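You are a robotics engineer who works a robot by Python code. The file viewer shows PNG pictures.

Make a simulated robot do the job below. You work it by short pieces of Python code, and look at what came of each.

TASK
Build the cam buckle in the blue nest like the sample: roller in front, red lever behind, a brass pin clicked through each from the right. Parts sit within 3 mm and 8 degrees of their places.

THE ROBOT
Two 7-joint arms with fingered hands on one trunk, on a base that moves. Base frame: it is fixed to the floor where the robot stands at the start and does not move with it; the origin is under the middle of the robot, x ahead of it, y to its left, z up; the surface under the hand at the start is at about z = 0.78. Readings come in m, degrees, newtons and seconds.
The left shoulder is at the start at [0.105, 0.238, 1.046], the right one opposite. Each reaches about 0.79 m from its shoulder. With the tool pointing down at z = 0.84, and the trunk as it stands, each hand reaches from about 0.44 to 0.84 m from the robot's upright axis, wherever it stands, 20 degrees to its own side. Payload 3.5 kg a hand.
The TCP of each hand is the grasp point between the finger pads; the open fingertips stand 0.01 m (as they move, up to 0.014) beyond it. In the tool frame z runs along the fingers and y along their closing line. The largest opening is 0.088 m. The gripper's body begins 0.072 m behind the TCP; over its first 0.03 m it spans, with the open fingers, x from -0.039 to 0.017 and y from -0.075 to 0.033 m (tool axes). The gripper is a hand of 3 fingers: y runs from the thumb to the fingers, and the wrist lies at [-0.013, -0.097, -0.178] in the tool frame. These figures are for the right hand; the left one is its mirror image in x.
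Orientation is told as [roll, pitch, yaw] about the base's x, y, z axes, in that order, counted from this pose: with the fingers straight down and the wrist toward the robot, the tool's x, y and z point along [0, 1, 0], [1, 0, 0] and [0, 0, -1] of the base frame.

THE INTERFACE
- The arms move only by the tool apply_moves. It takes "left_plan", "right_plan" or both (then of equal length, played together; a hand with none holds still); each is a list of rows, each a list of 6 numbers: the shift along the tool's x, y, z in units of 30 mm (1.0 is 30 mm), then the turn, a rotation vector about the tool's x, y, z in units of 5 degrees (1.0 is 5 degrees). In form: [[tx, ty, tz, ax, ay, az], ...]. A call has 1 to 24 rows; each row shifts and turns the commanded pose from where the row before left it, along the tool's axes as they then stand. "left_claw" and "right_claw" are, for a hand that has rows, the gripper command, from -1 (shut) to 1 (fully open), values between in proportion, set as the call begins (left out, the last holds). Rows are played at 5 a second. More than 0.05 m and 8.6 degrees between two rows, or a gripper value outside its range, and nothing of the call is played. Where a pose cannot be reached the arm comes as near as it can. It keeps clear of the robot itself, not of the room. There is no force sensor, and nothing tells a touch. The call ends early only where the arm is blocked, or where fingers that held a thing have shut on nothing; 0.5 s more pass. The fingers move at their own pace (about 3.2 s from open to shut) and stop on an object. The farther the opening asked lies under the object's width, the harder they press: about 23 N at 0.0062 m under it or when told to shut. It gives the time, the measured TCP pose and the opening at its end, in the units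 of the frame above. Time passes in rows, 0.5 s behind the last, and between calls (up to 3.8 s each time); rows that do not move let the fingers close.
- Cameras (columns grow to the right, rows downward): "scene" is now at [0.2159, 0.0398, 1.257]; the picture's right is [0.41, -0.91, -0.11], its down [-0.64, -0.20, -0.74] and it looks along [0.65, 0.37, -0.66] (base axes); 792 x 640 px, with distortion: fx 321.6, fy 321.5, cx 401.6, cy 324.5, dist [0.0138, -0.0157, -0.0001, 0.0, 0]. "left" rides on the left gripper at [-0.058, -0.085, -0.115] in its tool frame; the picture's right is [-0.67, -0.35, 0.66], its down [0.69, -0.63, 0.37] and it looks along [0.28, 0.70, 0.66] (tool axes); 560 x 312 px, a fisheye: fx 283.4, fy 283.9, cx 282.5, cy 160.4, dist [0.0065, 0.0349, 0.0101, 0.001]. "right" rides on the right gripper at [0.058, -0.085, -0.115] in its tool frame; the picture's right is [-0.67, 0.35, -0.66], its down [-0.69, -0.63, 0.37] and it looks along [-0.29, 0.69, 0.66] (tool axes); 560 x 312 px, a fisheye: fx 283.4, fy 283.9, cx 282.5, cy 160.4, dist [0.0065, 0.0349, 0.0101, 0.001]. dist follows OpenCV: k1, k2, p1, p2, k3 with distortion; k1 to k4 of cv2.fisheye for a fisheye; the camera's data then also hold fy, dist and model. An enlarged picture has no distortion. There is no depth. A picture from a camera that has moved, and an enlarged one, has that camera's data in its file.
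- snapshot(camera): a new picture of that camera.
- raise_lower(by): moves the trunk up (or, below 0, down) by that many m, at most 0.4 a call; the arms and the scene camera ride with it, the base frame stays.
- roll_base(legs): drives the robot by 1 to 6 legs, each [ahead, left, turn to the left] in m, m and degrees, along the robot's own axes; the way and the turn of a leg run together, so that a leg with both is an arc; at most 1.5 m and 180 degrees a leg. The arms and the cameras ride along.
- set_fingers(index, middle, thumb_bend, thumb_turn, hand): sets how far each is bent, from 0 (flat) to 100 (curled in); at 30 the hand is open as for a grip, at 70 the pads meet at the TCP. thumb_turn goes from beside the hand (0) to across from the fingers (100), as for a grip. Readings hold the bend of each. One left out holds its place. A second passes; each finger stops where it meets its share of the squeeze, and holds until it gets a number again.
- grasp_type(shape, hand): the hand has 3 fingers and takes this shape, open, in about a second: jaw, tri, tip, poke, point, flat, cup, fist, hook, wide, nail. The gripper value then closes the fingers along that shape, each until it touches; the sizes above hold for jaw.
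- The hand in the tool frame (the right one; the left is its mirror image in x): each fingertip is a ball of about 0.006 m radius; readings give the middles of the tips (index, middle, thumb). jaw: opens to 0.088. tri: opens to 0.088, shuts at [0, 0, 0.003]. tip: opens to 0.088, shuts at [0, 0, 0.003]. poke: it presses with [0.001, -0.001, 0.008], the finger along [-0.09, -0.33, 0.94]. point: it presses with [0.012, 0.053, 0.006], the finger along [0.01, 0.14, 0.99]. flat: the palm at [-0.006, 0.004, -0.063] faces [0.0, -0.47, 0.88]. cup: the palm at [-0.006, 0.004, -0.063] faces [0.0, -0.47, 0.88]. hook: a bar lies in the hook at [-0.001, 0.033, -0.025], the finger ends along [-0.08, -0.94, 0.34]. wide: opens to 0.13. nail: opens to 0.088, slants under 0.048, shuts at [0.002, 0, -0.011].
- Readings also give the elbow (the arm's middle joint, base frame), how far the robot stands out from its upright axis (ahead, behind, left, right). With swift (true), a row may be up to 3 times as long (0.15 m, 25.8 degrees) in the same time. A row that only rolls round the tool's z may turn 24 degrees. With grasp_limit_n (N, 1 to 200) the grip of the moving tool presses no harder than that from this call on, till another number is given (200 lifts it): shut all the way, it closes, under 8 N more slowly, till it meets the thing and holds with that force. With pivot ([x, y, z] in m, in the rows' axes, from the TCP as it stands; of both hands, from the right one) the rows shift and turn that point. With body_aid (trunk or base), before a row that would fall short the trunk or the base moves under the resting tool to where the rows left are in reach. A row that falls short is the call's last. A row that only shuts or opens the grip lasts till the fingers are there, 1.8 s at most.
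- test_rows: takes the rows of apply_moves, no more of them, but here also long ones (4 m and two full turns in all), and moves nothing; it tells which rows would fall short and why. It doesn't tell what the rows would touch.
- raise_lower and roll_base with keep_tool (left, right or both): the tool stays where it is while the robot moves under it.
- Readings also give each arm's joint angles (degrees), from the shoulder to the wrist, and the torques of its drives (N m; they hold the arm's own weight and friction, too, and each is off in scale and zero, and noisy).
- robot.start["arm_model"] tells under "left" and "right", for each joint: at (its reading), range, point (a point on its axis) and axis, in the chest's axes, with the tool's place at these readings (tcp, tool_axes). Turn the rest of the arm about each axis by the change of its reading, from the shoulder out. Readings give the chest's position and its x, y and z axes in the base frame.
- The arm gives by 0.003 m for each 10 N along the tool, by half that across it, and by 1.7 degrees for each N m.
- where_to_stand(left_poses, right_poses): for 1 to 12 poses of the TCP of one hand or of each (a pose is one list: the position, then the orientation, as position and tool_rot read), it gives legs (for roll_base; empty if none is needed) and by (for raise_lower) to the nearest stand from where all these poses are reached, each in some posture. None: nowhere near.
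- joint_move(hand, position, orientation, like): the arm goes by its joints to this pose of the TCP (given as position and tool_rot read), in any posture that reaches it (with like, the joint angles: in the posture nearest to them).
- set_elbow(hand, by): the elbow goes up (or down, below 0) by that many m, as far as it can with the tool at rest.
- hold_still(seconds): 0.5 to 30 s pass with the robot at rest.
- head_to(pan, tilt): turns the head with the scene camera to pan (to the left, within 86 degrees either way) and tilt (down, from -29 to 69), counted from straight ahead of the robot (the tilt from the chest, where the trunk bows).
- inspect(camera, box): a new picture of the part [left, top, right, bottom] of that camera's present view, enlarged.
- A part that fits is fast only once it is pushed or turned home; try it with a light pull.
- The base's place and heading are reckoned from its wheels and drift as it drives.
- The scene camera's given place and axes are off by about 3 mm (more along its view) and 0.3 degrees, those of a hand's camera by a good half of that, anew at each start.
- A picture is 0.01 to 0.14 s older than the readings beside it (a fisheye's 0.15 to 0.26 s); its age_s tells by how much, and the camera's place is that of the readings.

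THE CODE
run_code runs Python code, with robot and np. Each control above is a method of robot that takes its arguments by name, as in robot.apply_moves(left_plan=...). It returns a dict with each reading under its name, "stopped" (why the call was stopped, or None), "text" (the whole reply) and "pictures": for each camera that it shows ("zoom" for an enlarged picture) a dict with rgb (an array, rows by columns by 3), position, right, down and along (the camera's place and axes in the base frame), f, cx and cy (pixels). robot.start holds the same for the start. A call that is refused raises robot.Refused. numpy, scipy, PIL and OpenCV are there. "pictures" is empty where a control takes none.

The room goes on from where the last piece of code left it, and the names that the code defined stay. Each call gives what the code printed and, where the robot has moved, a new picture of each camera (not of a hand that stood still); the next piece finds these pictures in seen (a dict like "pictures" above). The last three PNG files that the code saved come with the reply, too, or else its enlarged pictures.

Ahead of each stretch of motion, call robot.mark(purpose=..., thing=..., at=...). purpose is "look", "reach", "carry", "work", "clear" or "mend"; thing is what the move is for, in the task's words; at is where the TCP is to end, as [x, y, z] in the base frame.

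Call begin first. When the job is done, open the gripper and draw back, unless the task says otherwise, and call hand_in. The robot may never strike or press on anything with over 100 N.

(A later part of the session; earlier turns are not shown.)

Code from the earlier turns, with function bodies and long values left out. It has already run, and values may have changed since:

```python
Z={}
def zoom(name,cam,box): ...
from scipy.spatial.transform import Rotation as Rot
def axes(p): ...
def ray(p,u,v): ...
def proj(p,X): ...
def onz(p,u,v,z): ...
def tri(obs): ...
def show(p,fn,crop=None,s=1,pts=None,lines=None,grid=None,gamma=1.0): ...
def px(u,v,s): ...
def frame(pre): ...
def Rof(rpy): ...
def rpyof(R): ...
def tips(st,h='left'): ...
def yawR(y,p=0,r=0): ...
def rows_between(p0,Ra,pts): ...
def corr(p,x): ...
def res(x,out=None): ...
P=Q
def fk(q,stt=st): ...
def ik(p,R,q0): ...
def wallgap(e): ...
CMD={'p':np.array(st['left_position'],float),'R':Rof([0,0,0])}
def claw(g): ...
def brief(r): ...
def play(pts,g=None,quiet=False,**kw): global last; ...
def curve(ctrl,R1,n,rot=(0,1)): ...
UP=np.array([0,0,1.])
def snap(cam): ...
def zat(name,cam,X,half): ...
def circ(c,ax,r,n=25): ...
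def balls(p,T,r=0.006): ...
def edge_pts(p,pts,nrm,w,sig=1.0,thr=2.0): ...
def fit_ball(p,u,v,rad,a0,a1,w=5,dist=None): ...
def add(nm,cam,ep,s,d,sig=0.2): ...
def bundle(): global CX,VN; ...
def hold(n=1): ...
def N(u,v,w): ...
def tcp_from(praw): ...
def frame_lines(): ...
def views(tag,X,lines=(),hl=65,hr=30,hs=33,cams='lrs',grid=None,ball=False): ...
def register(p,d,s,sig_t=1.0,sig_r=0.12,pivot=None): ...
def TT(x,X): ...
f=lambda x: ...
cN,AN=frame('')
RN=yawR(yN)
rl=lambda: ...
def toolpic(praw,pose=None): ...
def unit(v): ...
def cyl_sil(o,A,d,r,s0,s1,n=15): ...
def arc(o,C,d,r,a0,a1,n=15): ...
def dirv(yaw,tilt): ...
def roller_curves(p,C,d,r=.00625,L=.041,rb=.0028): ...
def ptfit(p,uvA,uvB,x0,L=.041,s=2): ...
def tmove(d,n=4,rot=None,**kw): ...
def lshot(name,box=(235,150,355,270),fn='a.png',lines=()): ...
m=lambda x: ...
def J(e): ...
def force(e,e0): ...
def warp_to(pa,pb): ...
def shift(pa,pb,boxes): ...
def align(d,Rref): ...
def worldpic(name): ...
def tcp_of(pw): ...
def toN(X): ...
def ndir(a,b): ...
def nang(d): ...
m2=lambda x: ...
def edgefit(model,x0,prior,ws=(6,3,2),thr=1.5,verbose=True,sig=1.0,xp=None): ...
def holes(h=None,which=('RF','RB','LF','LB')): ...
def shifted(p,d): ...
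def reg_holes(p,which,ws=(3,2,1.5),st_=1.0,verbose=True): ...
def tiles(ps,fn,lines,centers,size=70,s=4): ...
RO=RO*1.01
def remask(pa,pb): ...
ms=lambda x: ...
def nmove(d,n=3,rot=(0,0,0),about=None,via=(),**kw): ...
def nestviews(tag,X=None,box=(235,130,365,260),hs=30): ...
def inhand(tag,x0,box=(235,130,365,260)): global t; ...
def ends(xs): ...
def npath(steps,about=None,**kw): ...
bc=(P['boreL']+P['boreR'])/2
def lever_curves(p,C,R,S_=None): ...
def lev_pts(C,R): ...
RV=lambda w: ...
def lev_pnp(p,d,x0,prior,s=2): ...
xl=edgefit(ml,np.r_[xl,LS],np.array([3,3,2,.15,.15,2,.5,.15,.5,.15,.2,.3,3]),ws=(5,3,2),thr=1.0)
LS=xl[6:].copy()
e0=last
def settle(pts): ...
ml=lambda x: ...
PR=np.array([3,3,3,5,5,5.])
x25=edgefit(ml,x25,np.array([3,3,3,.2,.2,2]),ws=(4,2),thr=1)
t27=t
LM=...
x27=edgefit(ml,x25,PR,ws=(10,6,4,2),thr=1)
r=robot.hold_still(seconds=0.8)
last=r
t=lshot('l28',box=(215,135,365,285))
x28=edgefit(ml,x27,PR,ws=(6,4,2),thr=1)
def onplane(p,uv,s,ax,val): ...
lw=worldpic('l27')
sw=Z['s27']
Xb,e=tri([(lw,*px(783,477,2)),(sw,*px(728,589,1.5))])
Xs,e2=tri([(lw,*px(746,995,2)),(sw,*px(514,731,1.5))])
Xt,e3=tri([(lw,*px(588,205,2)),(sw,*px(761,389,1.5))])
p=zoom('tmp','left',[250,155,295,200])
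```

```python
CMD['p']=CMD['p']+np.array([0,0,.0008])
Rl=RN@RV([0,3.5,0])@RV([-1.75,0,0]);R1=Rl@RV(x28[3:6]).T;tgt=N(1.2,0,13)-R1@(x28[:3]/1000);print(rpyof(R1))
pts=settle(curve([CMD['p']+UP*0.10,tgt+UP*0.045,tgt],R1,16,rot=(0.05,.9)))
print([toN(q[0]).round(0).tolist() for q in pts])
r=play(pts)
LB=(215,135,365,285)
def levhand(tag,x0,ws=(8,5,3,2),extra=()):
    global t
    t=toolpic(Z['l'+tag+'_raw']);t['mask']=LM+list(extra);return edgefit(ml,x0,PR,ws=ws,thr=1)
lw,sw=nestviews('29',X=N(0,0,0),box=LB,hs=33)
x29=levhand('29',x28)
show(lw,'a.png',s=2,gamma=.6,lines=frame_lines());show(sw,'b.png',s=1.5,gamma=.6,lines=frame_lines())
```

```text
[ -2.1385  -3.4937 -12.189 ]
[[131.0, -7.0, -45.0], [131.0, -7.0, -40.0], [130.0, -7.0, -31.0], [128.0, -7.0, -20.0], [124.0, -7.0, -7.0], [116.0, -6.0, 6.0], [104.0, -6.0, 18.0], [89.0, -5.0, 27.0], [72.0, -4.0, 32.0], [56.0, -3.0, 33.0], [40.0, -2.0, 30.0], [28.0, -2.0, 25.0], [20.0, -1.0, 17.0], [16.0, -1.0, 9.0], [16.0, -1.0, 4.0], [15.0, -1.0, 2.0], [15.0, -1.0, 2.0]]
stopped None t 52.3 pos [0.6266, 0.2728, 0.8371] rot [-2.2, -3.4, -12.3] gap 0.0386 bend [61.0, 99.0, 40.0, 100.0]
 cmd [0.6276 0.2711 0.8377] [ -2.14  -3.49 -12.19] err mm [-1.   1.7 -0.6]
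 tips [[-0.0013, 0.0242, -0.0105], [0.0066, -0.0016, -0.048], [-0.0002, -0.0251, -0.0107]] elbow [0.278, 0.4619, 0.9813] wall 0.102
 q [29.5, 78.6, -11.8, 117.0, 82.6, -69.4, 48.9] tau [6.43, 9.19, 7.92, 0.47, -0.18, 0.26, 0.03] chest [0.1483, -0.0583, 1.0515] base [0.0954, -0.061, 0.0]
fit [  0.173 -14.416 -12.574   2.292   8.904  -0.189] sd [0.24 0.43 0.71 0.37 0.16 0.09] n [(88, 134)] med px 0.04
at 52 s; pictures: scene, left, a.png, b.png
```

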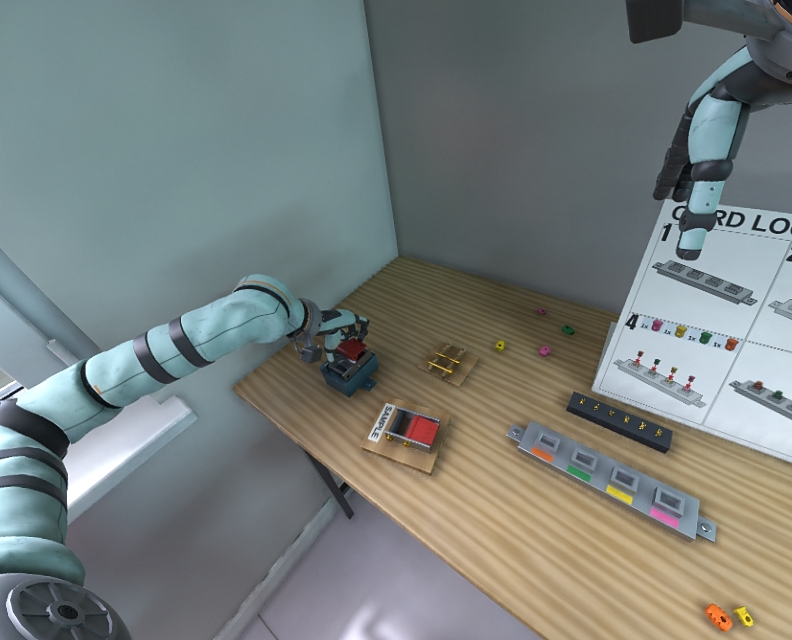

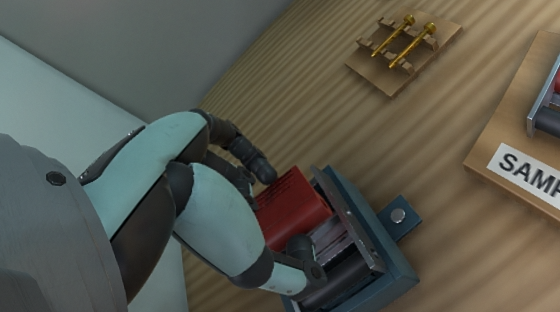

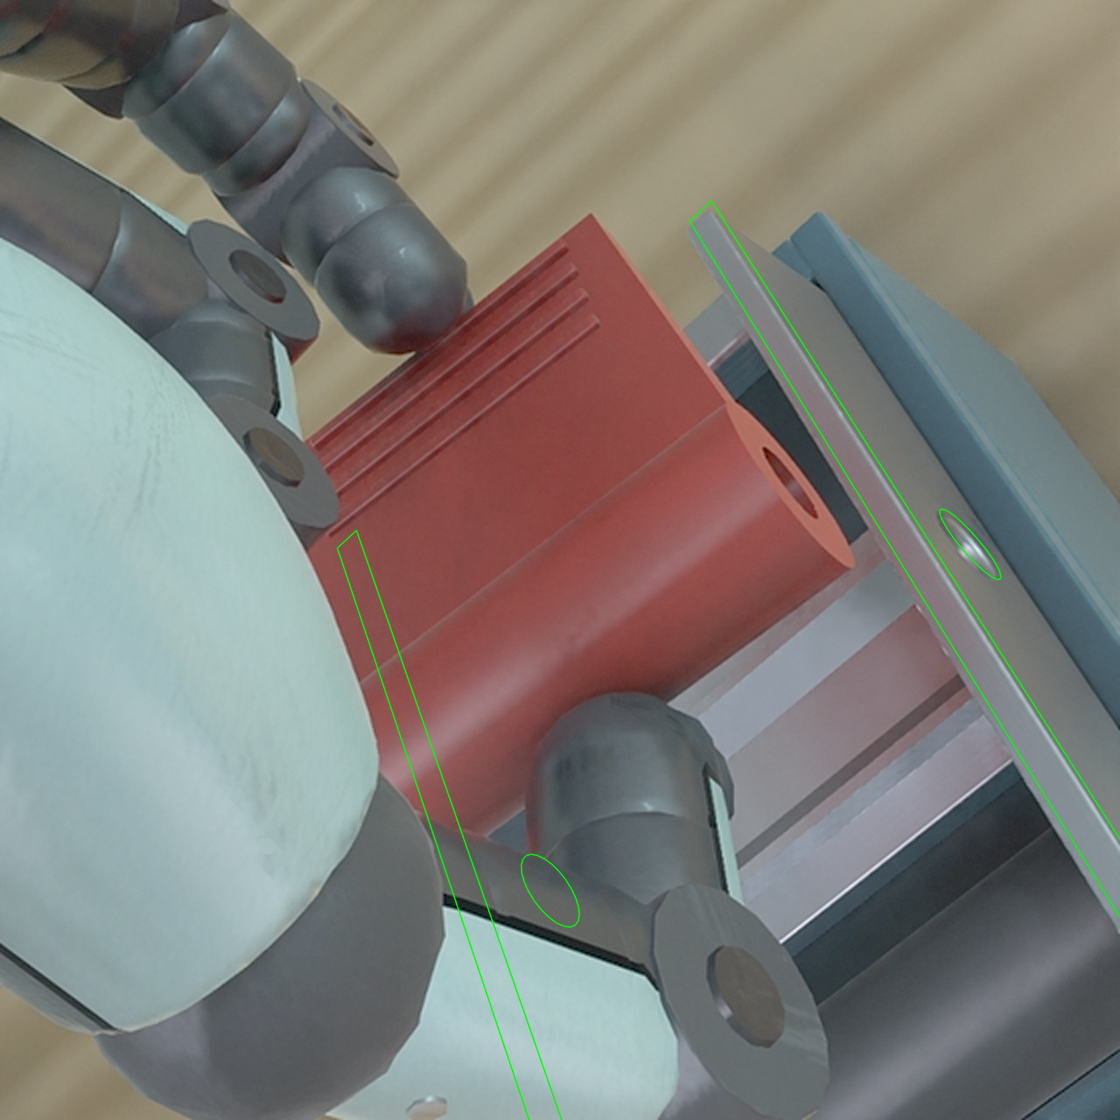

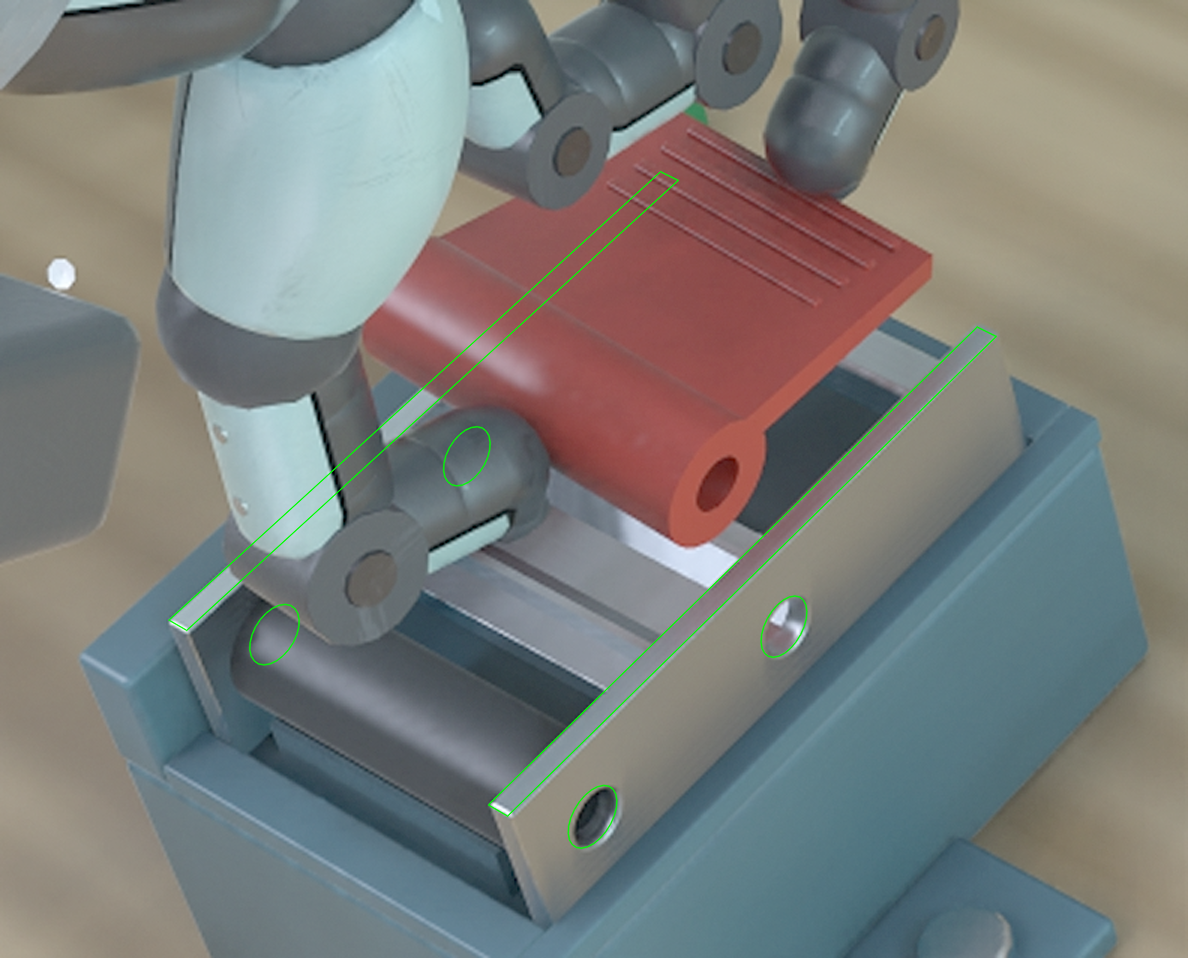

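```python
def samepose(praw,pw): q=dict(praw);q.update({k:pw[k] for k in('position','right','down','along')});return q
lwb=samepose(zoom('l29b_raw','left',[280,155,420,295]),lw);show(lwb,'a.png',s=2,gamma=.6)
tiles([lwb,sw],'b.png',None,[P['hRF'],P['hRB'],P['RFo'],P['RBo']])
```

```text
at 52 s; pictures: a.png, b.png
```

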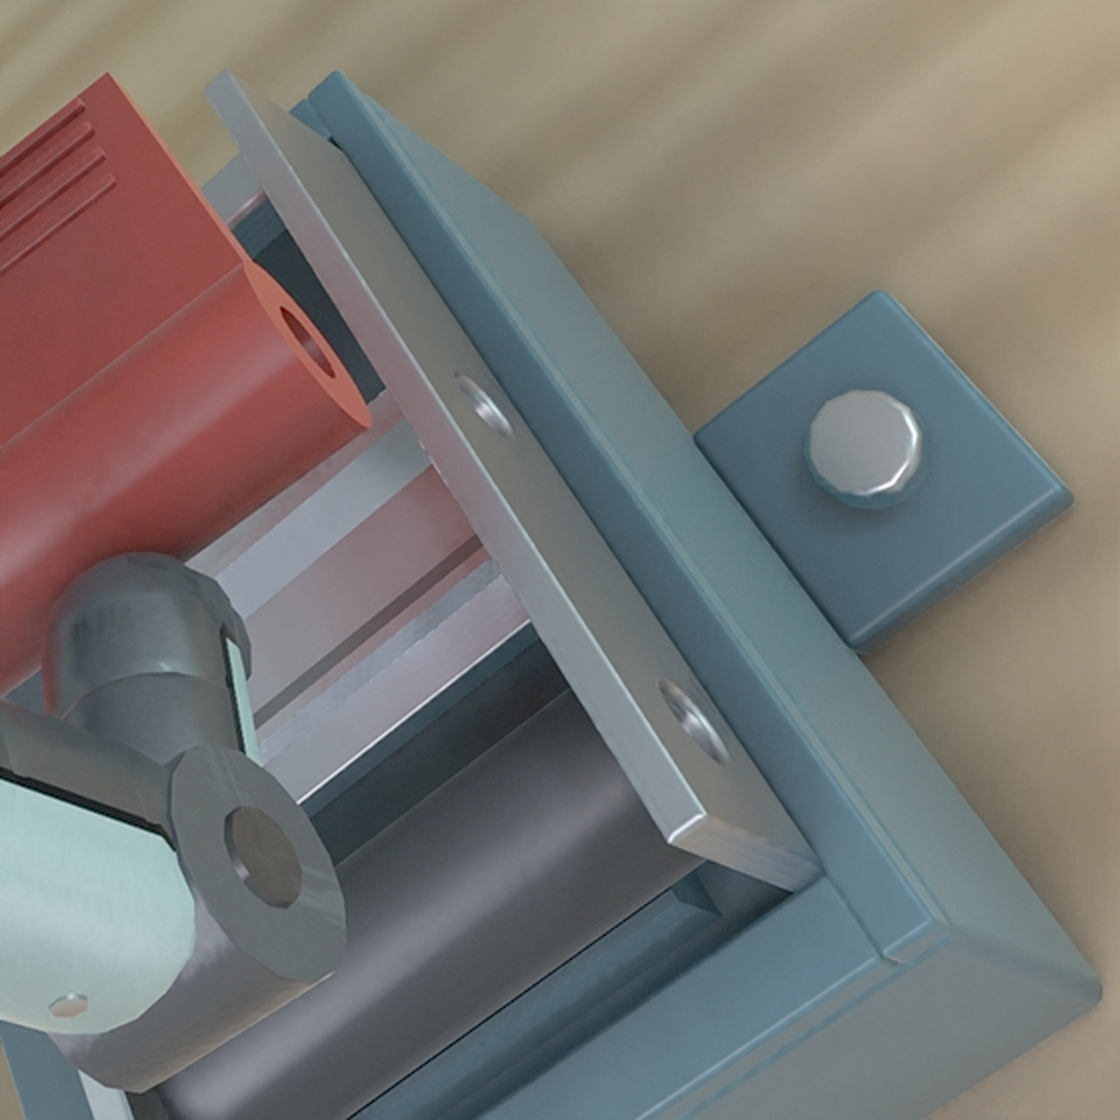

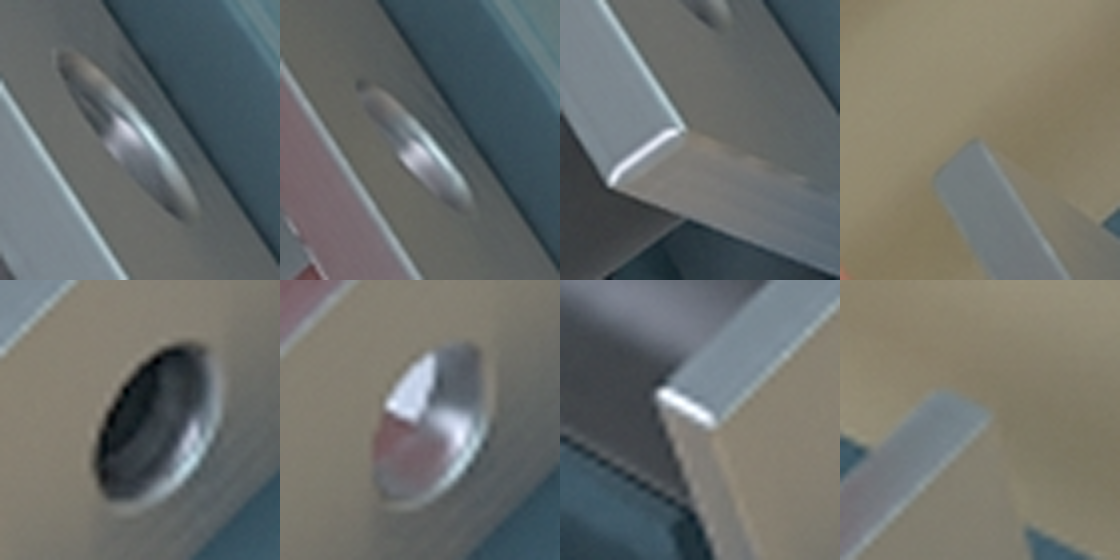

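```python
for k,v in {'RFi':(-36.2,-21.2),'RFo':(-36.2,-23.8),'RBi':(36.2,-21.2),'RBo':(36.2,-23.8),'LFi':(-36.2,21.2),'LFo':(-36.2,23.8),'LBi':(36.2,21.2),'LBo':(36.2,23.8)}.items(): P[k]=N(*v,0)
lwb=register(lwb,[('hRF',(694,721)),('hRB',(485,405)),('RFi',(668,843)),('RFo',(706,814)),('RBi',(204,89)),('RBo',(227,68))],2,sig_t=.8,sig_r=.08);lw=samepose(lw,lwb)
SREG2=[('hRF',(596,818)),('hRB',(787,627)),('RFi',(489,804)),('RFo',(511,817)),('RBi',(979,327)),('RBo',(998,336)),('LFo',(168,621)),('LFi',(187,632))]
sw=register(sw,SREG2,1.5,sig_t=.5,sig_r=.03)
tp,tR=tcp_of(lw);print('tcp-cmd',(tp-CMD['p'])@AN*1000)
def levN(x):
    return np.r_[toN(tp+tR@x[:3]/1000),Rot.from_matrix(RN.T@tR@RV(x[3:6])).as_rotvec(degrees=True)]
x0=levN(x29);print('left alone',x0)
for k,a_,b_ in [('boreR',(790,483),(717,484)),('tailR',(591,213),(932,255))]:
    X,e=tri([(lw,*px(*a_,2)),(sw,*px(*b_,1.5))]);print(k,toN(X),e,toN(lev_pts(N(*x0[:3]),RN@RV(x0[3:]))[k]))
    if k=='boreR': x0[:3]+=toN(X)-toN(lev_pts(N(*x0[:3]),RN@RV(x0[3:]))[k])
lw['mask']=LM;sw['mask']=[np.array(q)/1.5 for q in ([(440,410),(490,400),(545,430),(560,480),(440,500)],[(760,130),(765,175),(800,200),(850,205),(880,150)],[(500,170),(520,210),(570,215),(615,160),(700,110),(600,80)],[(440,220),(425,260),(365,330),(340,320),(380,200)])]
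ml2=lambda x:[(p,lever_curves(p,N(*x[:3]),RN@RV(x[3:6]),LS*np.r_[[x[6]]*6,1])) for p in (lw,sw)]
xj=edgefit(ml2,np.r_[x0,1],np.r_[PR,.02],ws=(6,4,3,2),thr=1)
show(lw,'a.png',s=2,gamma=.6,lines=ml2(xj)[0][1]+frame_lines());show(sw,'b.png',s=1.5,gamma=.6,lines=ml2(xj)[1][1]+frame_lines())
```

```text
reg [-0.16 -0.5  -2.28  0.06  0.    0.04] res mm [-0.18  0.14 -0.19  0.05  0.24 -0.09 -0.    0.18  0.13 -0.2   0.01 -0.12]
reg [-0.24 -0.02  0.33  0.   -0.    0.01] res mm [-0.17 -0.06 -0.13  0.01  0.1   0.15 -0.17 -0.03 -0.01  0.03 -0.    0.06
  0.24 -0.04  0.11 -0.11]
tcp-cmd [-1.6311 -0.9191  1.4084]
left alone [-1.3318 -1.2296 15.4765 -1.1534  6.6991 -0.276 ]
boreR [ -0.2096 -21.2048  11.4118] [0.17, 0.17] [ -1.2086 -21.6832  13.0752]
tailR [ 35.6506 -17.5744   9.5375] [0.2, 0.2] [ 36.3016 -17.1988   8.578 ]
fit [-0.328 -0.741 13.613 -1.476  6.637 -0.311  0.997] sd [0.03 0.04 0.05 0.11 0.09 0.05 0.  ] n [(77, 134), (97, 134)] med px 0.27
at 52 s; pictures: a.png, b.png
```

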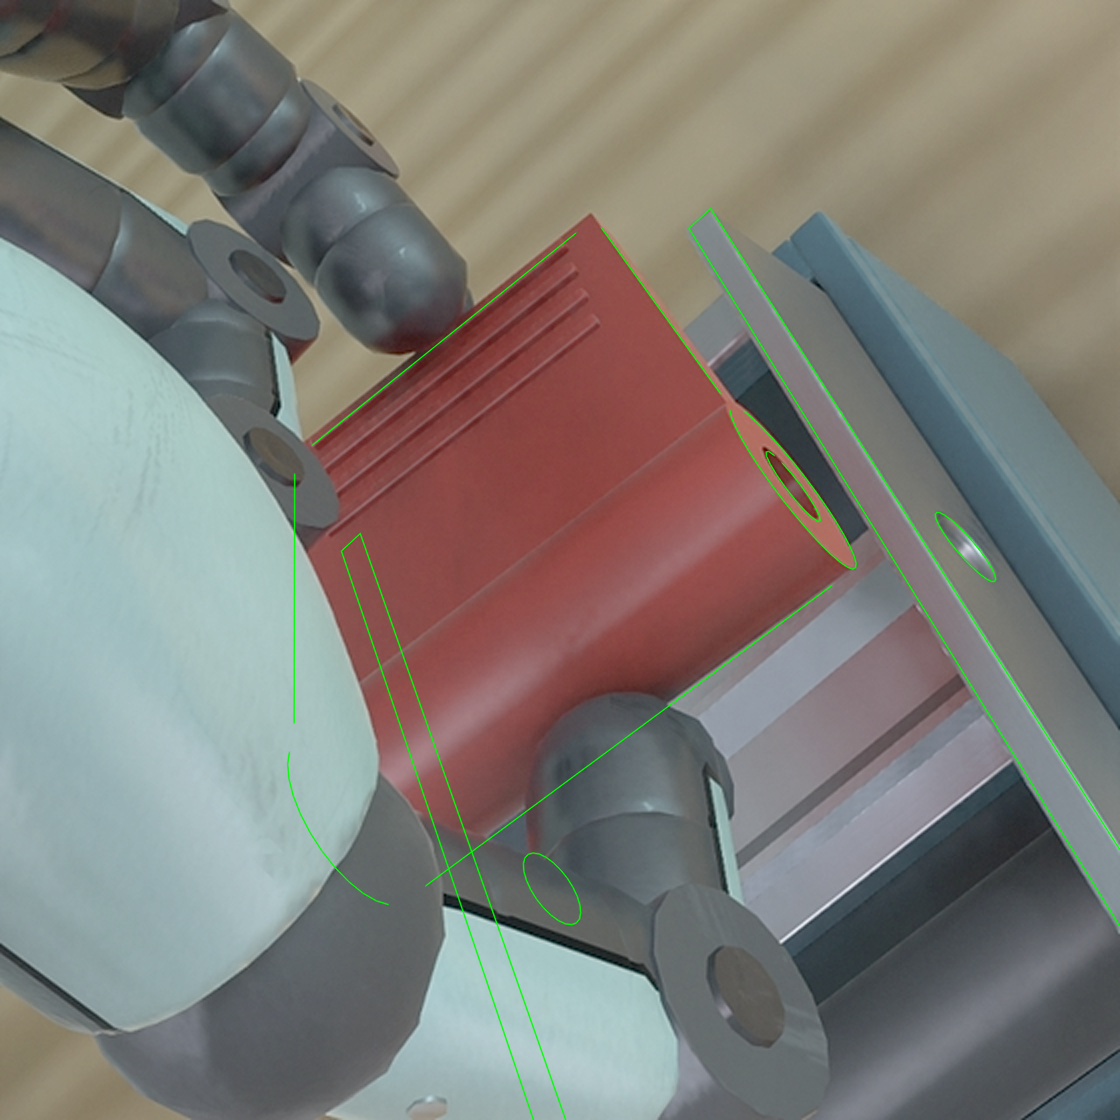

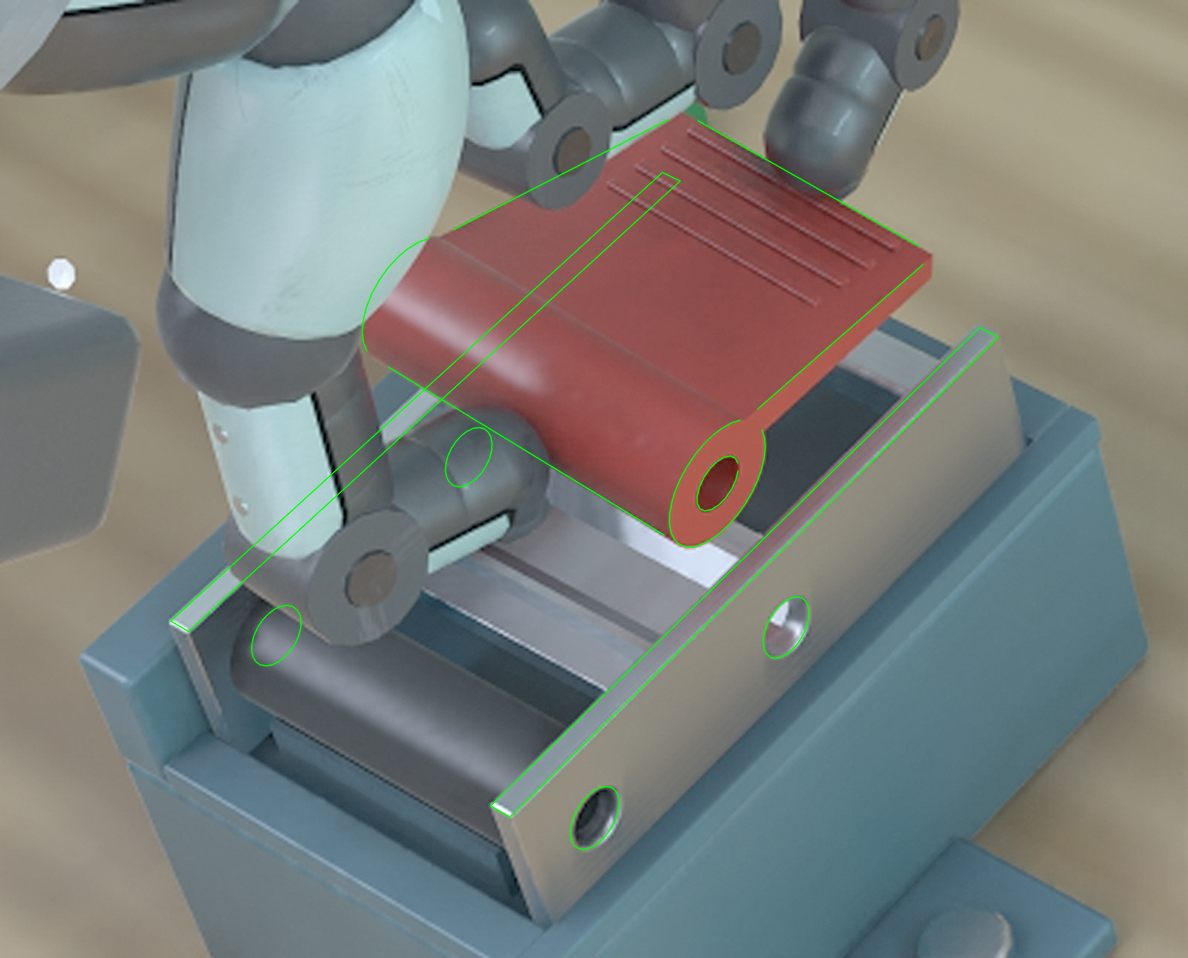

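```python
e0=last;AB=np.array([0.6,-13.5,-11.3])
r=npath([(.4,.4,-1,-.3,0,0),(1.1,1.0,-3.5,-1,0,-.2),(1.5,1.2,-6.1,-1.5,0,-.3),(1.5,1.1,-7.3,-1.6,0,-.3),(1.5,1.0,-7.3,-1.6,0,-.3)],about=AB)
lw,sw=nestviews('30',X=N(0,0,0),box=LB,hs=33)
x30=levhand('30',x29)
lwb=samepose(zoom('l30b_raw','left',[270,145,410,285]),lw);show(lwb,'a.png',s=2,gamma=.6,lines=frame_lines());show(sw,'b.png',s=1.5,gamma=.6,lines=frame_lines())
```

```text
stopped None t 53.4 pos [0.6285, 0.2721, 0.8298] rot [-3.7, -3.6, -12.2] gap 0.0386 bend [61.0, 99.0, 40.0, 100.0]
 cmd [0.6292 0.2714 0.8305] [ -3.74  -3.49 -12.39] err mm [-0.7  0.7 -0.7]
 tips [[-0.0013, 0.0242, -0.0105], [0.0066, -0.0016, -0.048], [-0.0002, -0.0251, -0.0107]] elbow [0.2774, 0.4639, 0.9813] wall 0.1
 q [28.7, 77.7, -11.7, 115.9, 82.8, -67.9, 47.3] tau [6.42, 8.81, 7.81, 0.92, -0.19, 0.29, 0.04] chest [0.1483, -0.0582, 1.0515] base [0.0954, -0.061, 0.0]
fit [  0.05  -14.627 -13.      2.558   9.135  -0.185] sd [0.27 0.47 0.77 0.4  0.17 0.09] n [(83, 134)] med px 0.04
at 53 s; pictures: scene, left, a.png, b.png
```

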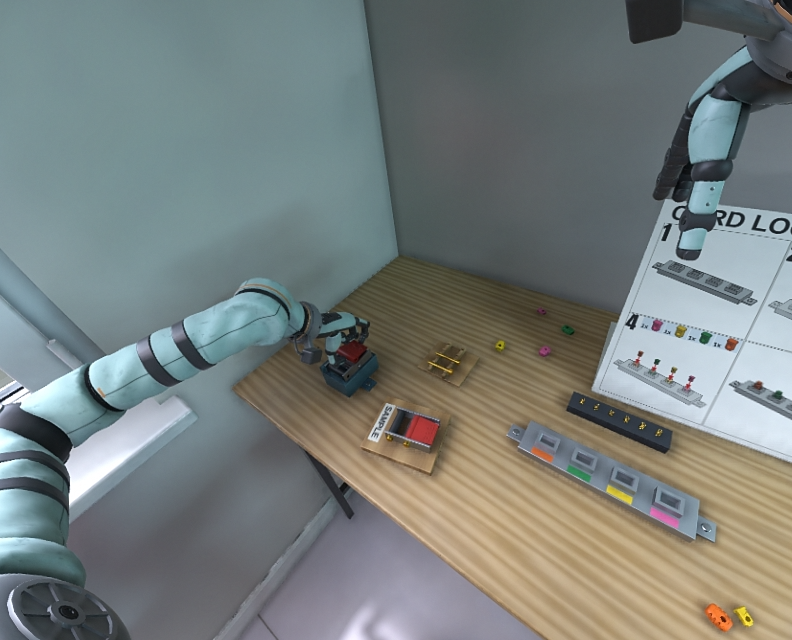

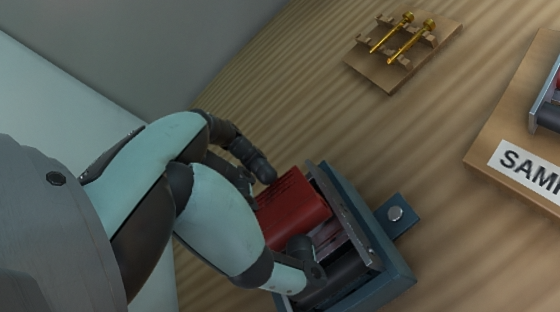

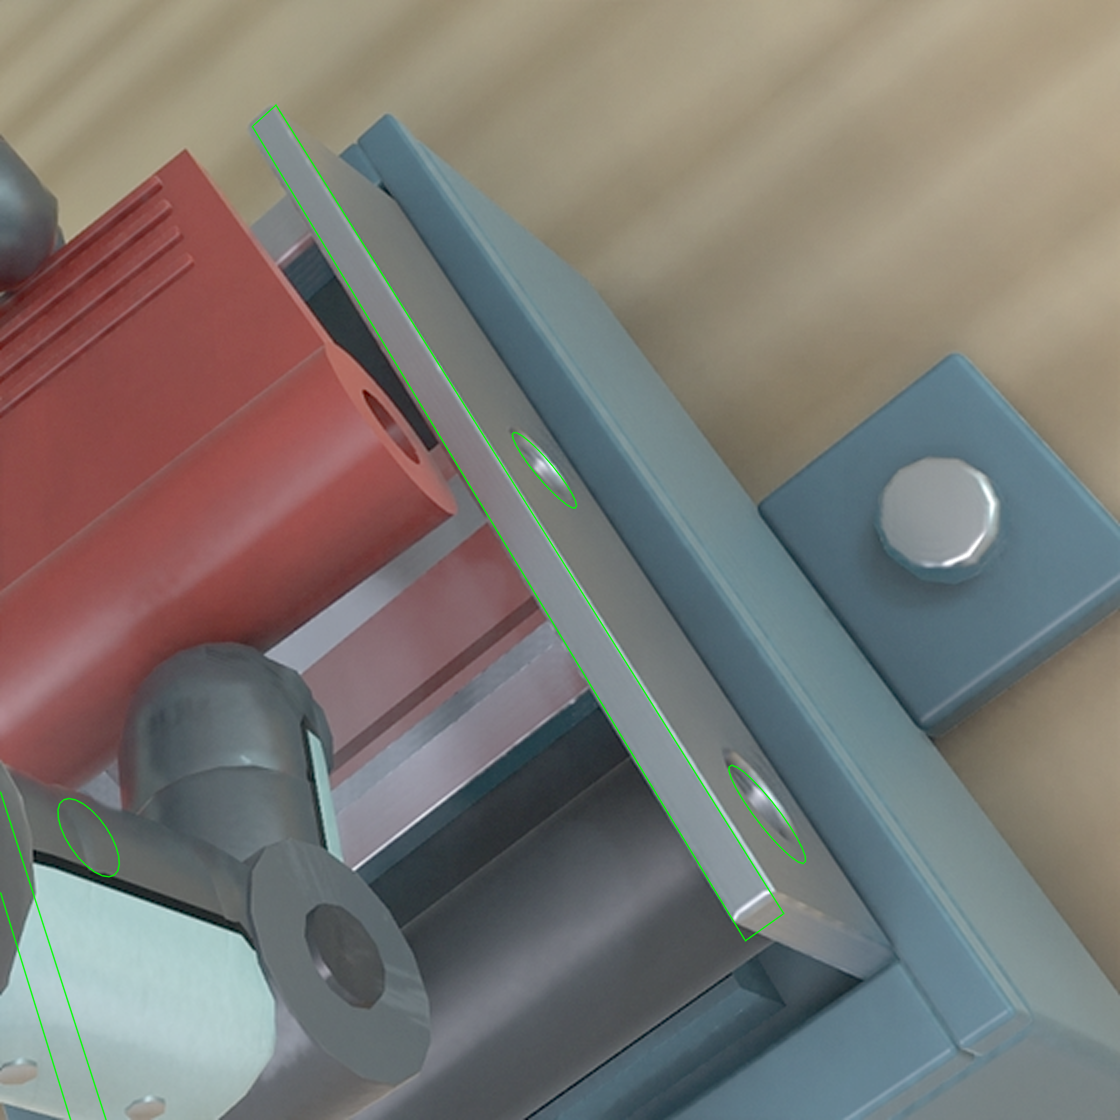

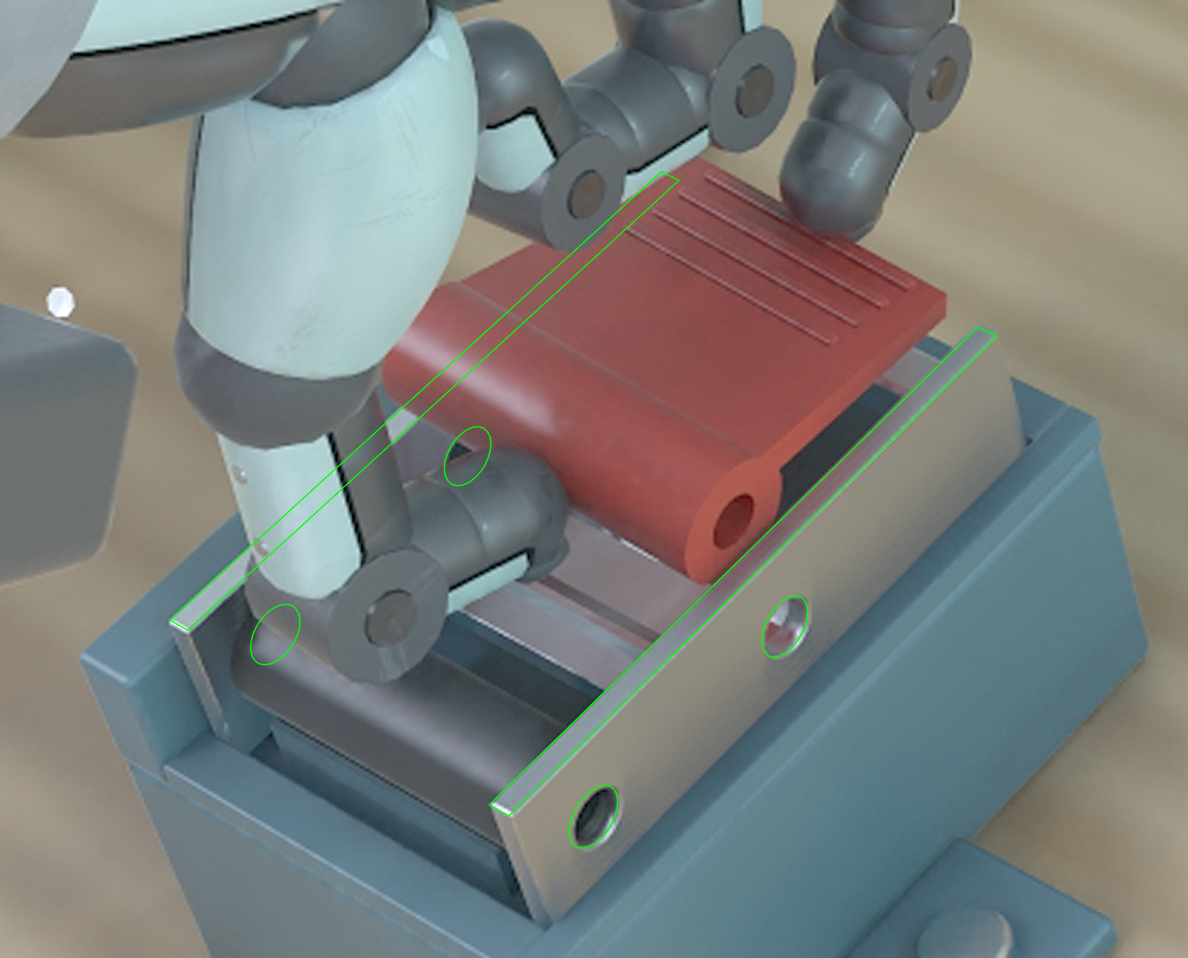

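```python
lwb=register(lwb,[('hRF',(763,796)),('hRB',(543,465)),('RFi',(733,920)),('RFo',(773,891)),('RBi',(248,125)),('RBo',(272,103))],2,sig_t=.8,sig_r=.08);lw=samepose(lw,lwb)
sw=register(sw,SREG2,1.5,sig_t=.5,sig_r=.03)
tp,tR=tcp_of(lw);print('tcp-cmd',(tp-CMD['p'])@AN*1000)
x0=levN(x30);print('left alone',x0)
for k,a_,b_ in [('boreR',(391,426),(734,521)),('tailR',(186,150),(946,293))]:
    X,e=tri([(lwb,*px(*a_,2)),(sw,*px(*b_,1.5))]);print(k,toN(X),e,toN(lev_pts(N(*x0[:3]),RN@RV(x0[3:]))[k]))
print('IP screw',toN(tri([(lwb,*px(348,954,2)),(sw,*px(393,618,1.5))])[0]))
```

```text
reg [-0.14  0.34 -1.88  0.06  0.03  0.08] res mm [-0.32  0.13 -0.28 -0.26  0.2   0.08  0.05  0.21  0.2  -0.12  0.15 -0.05]
reg [-0.18 -0.02  0.35  0.    0.    0.01] res mm [-0.17 -0.06 -0.13  0.01  0.1   0.15 -0.17 -0.03 -0.01  0.03 -0.    0.06
  0.24 -0.04  0.11 -0.11]
tcp-cmd [-1.9667 -0.2491  0.6945]
left alone [-0.438   0.2728  7.8584 -1.0156  5.4576 -0.3173]
boreR [  1.536  -19.5147   3.2192] [0.12, 0.12] [ -0.3067 -20.228    5.9008]
tailR [ 37.5637 -15.7635   1.199 ] [0.16, 0.16] [ 36.1952 -16.2619   2.8961]
IP screw [-28.2431  -2.6812   8.0525]
at 53 s; pictures: none, as the robot has not moved
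```

```python
r=npath([(0,-.9,0),(0,-1.6,0),(0,-1.7,-.1),(0,-1.6,-1.0,-1,0,0),(0,-1.4,-2.1,-2.6,0,0),(0,-1.1,-3.1,-4.2,0,-.1),(0,-.9,-3.7,-5.2,0,-.2),(0,-.9,-3.7,-5.3,0,-.2)],about=AB)
lw,sw=nestviews('31',X=N(0,0,0),box=LB,hs=33)
WM=[np.array([(740,380),(850,560),(900,540),(780,360)])/2]
x31=levhand('31',x30,extra=WM)
if abs(x31[4]-x30[4])<2:
    r=npath([(0,.1,-1.4),(0,.1,-3.1),(0,.1,-3.1)])
    lw,sw=nestviews('31',X=N(0,0,0),box=LB,hs=33);x31=levhand('31',x31,extra=WM)
print(force(last,e0))
show(lw,'a.png',s=2,gamma=.6,lines=frame_lines());show(sw,'b.png',s=1.5,gamma=.6,lines=lever_curves(sw,N(1.1,0,-1.1),RN@RV([-1.4,0,0])))
```

```text
stopped None t 55.1 pos [0.6288, 0.2699, 0.8265] rot [-8.8, -3.6, -12.0] gap 0.0386 bend [61.0, 99.0, 40.0, 100.0]
 cmd [0.6288 0.2696 0.8269] [ -9.05  -3.5  -12.27] err mm [ 0.   0.3 -0.4]
 tips [[-0.0013, 0.0242, -0.0105], [0.0066, -0.0016, -0.048], [-0.0002, -0.0251, -0.0107]] elbow [0.2711, 0.4632, 0.9728] wall 0.102
 q [26.7, 77.0, -10.0, 113.7, 87.1, -64.4, 43.7] tau [5.81, 9.57, 7.98, 1.17, 0.12, 0.45, 0.02] chest [0.1488, -0.0593, 1.0513] base [0.0954, -0.0611, 0.0]
fit [  0.409 -14.48  -12.891   2.627   9.964   0.191] sd [0.27 0.47 0.79 0.41 0.21 0.09] n [(72, 134)] med px 0.07
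stopped None t 55.8 pos [0.6278, 0.2704, 0.8232] rot [-8.7, -3.6, -12.1] gap 0.0386 bend [61.0, 99.0, 40.0, 100.0]
 cmd [0.6288 0.2697 0.8238] [ -9.05  -3.5  -12.27] err mm [-1.   0.7 -0.6]
 tips [[-0.0013, 0.0242, -0.0105], [0.0066, -0.0016, -0.048], [-0.0002, -0.0251, -0.0107]] elbow [0.2712, 0.4617, 0.9707] wall 0.104
 q [26.6, 76.7, -10.1, 113.5, 86.8, -64.2, 43.3] tau [6.23, 9.75, 7.74, 0.87, -0.09, 0.3, 0.05] chest [0.1487, -0.0595, 1.0513] base [0.0954, -0.0611, 0.0]
fit [  0.207 -14.524 -12.944   2.673  10.958   0.123] sd [0.32 0.54 0.91 0.48 0.23 0.11] n [(59, 134)] med px 0.21
[-0.7615 -0.2567  0.3923]
at 56 s; pictures: scene, left, a.png, b.png
```

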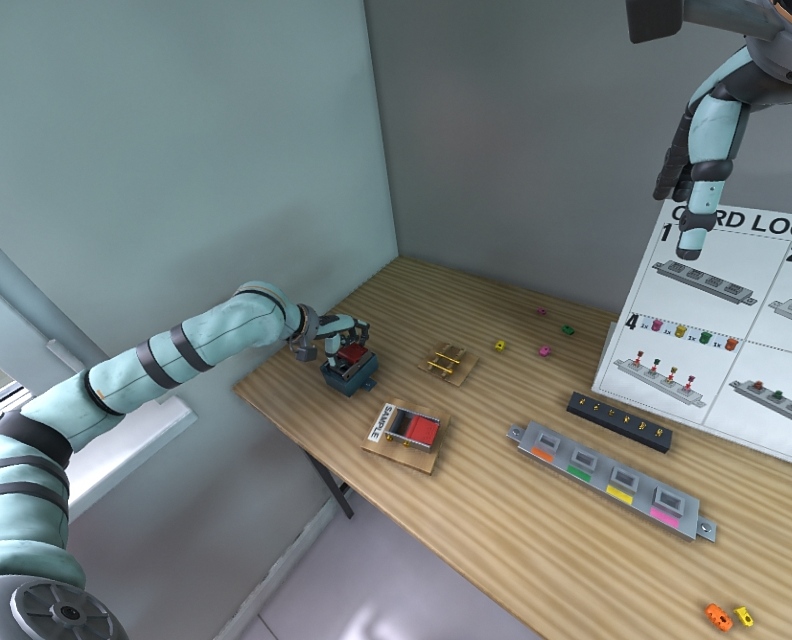

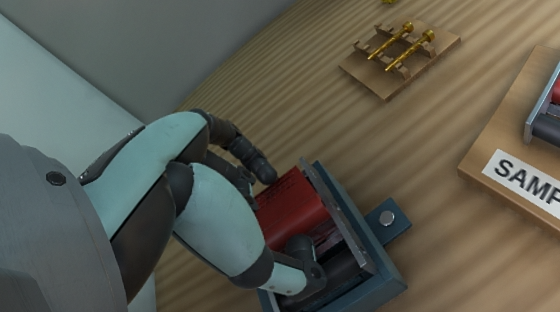

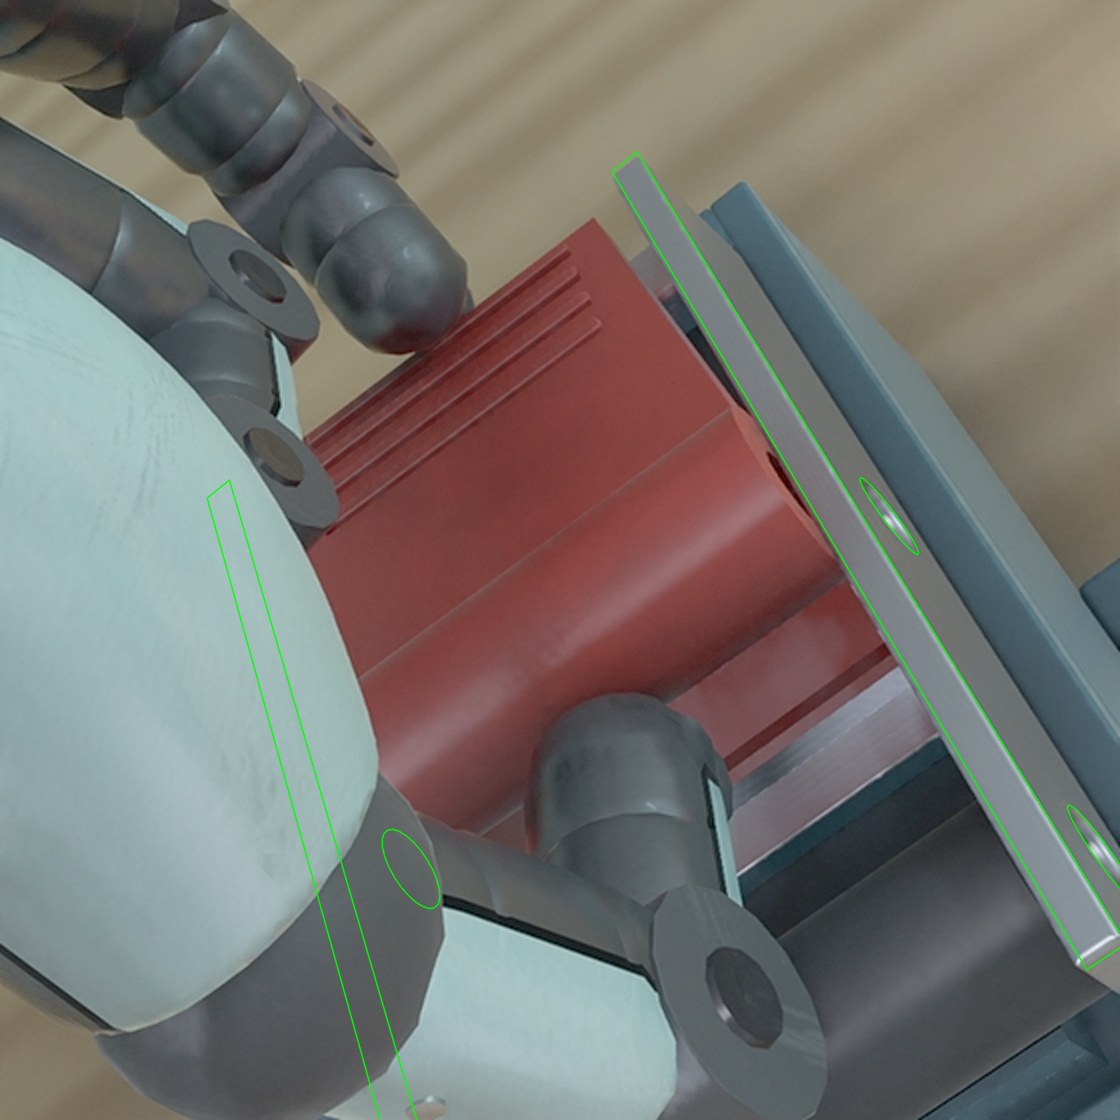

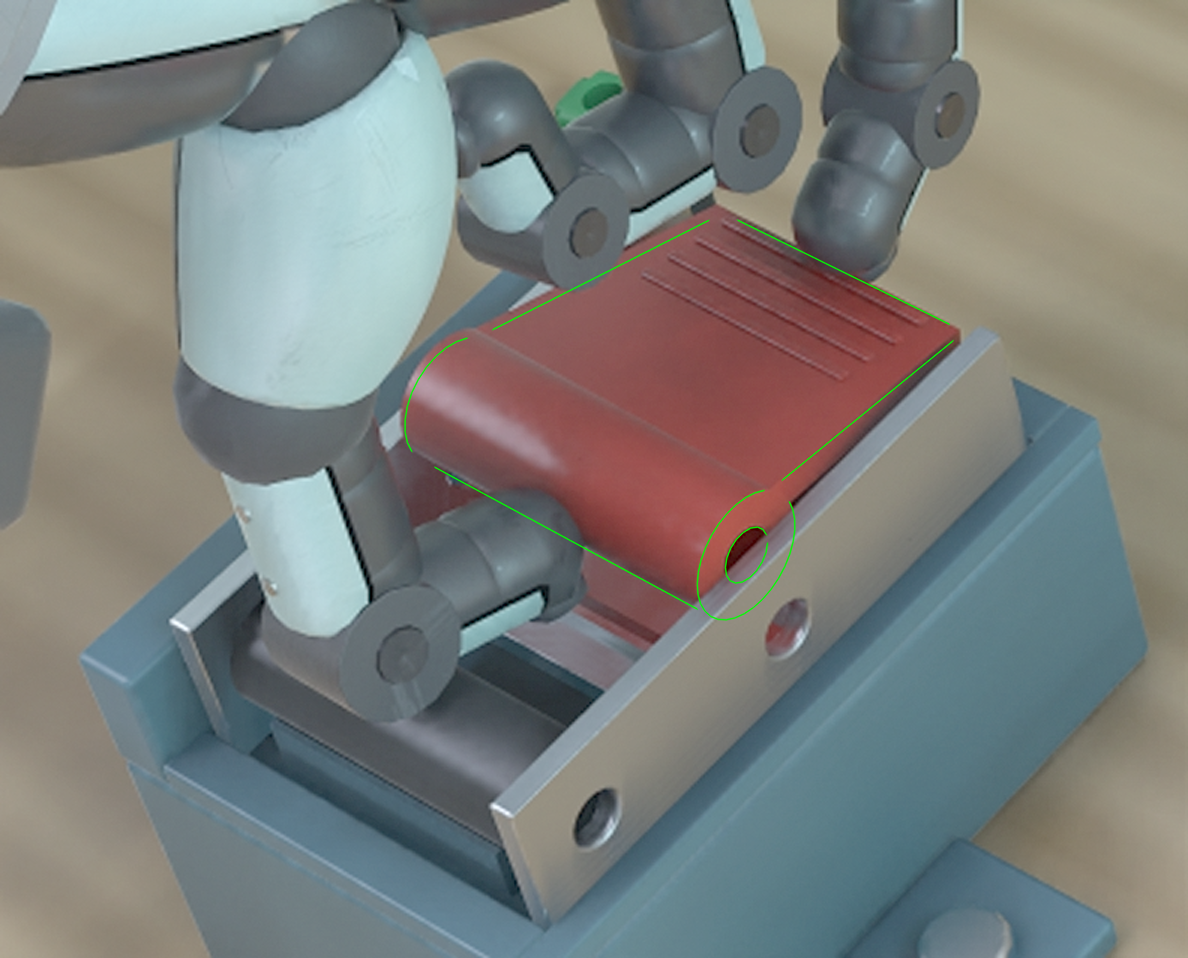

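```python
robot.mark(purpose='clear',thing='red lever',at=[float(x) for x in CMD['p']])
r=play(hold(1),g=0.046)
lw,sw=nestviews('32',X=N(0,0,0),box=LB,hs=33)
seat=lambda p:lever_curves(p,N(.6,-.2,-9.5),RN@RV([-15,0,0]))+roller_curves(p,N(-27.45,-.2,-9.5),ndir(0,0),*RO)[:2]
show(lw,'a.png',s=2,gamma=.6,lines=frame_lines());show(sw,'b.png',s=1.5,gamma=.6,lines=seat(sw))
```

```text
stopped None t 57.1 pos [0.6268, 0.271, 0.8229] rot [-8.7, -3.6, -12.1] gap 0.0456 bend [56.0, 99.0, 38.0, 100.0]
 cmd [0.6288 0.2697 0.8238] [ -9.05  -3.5  -12.27] err mm [-2.   1.3 -0.9]
 tips [[-0.0009, 0.0295, -0.0106], [0.0066, -0.0016, -0.048], [0.001, -0.028, -0.0109]] elbow [0.2712, 0.4617, 0.9707] wall 0.104
 q [26.7, 76.7, -10.3, 113.5, 86.7, -64.3, 43.5] tau [5.27, 9.5, 7.45, 1.01, 0.01, 0.32, -0.01] chest [0.1487, -0.0596, 1.0513] base [0.0954, -0.061, 0.0]
at 57 s; pictures: scene, left, a.png, b.png
```

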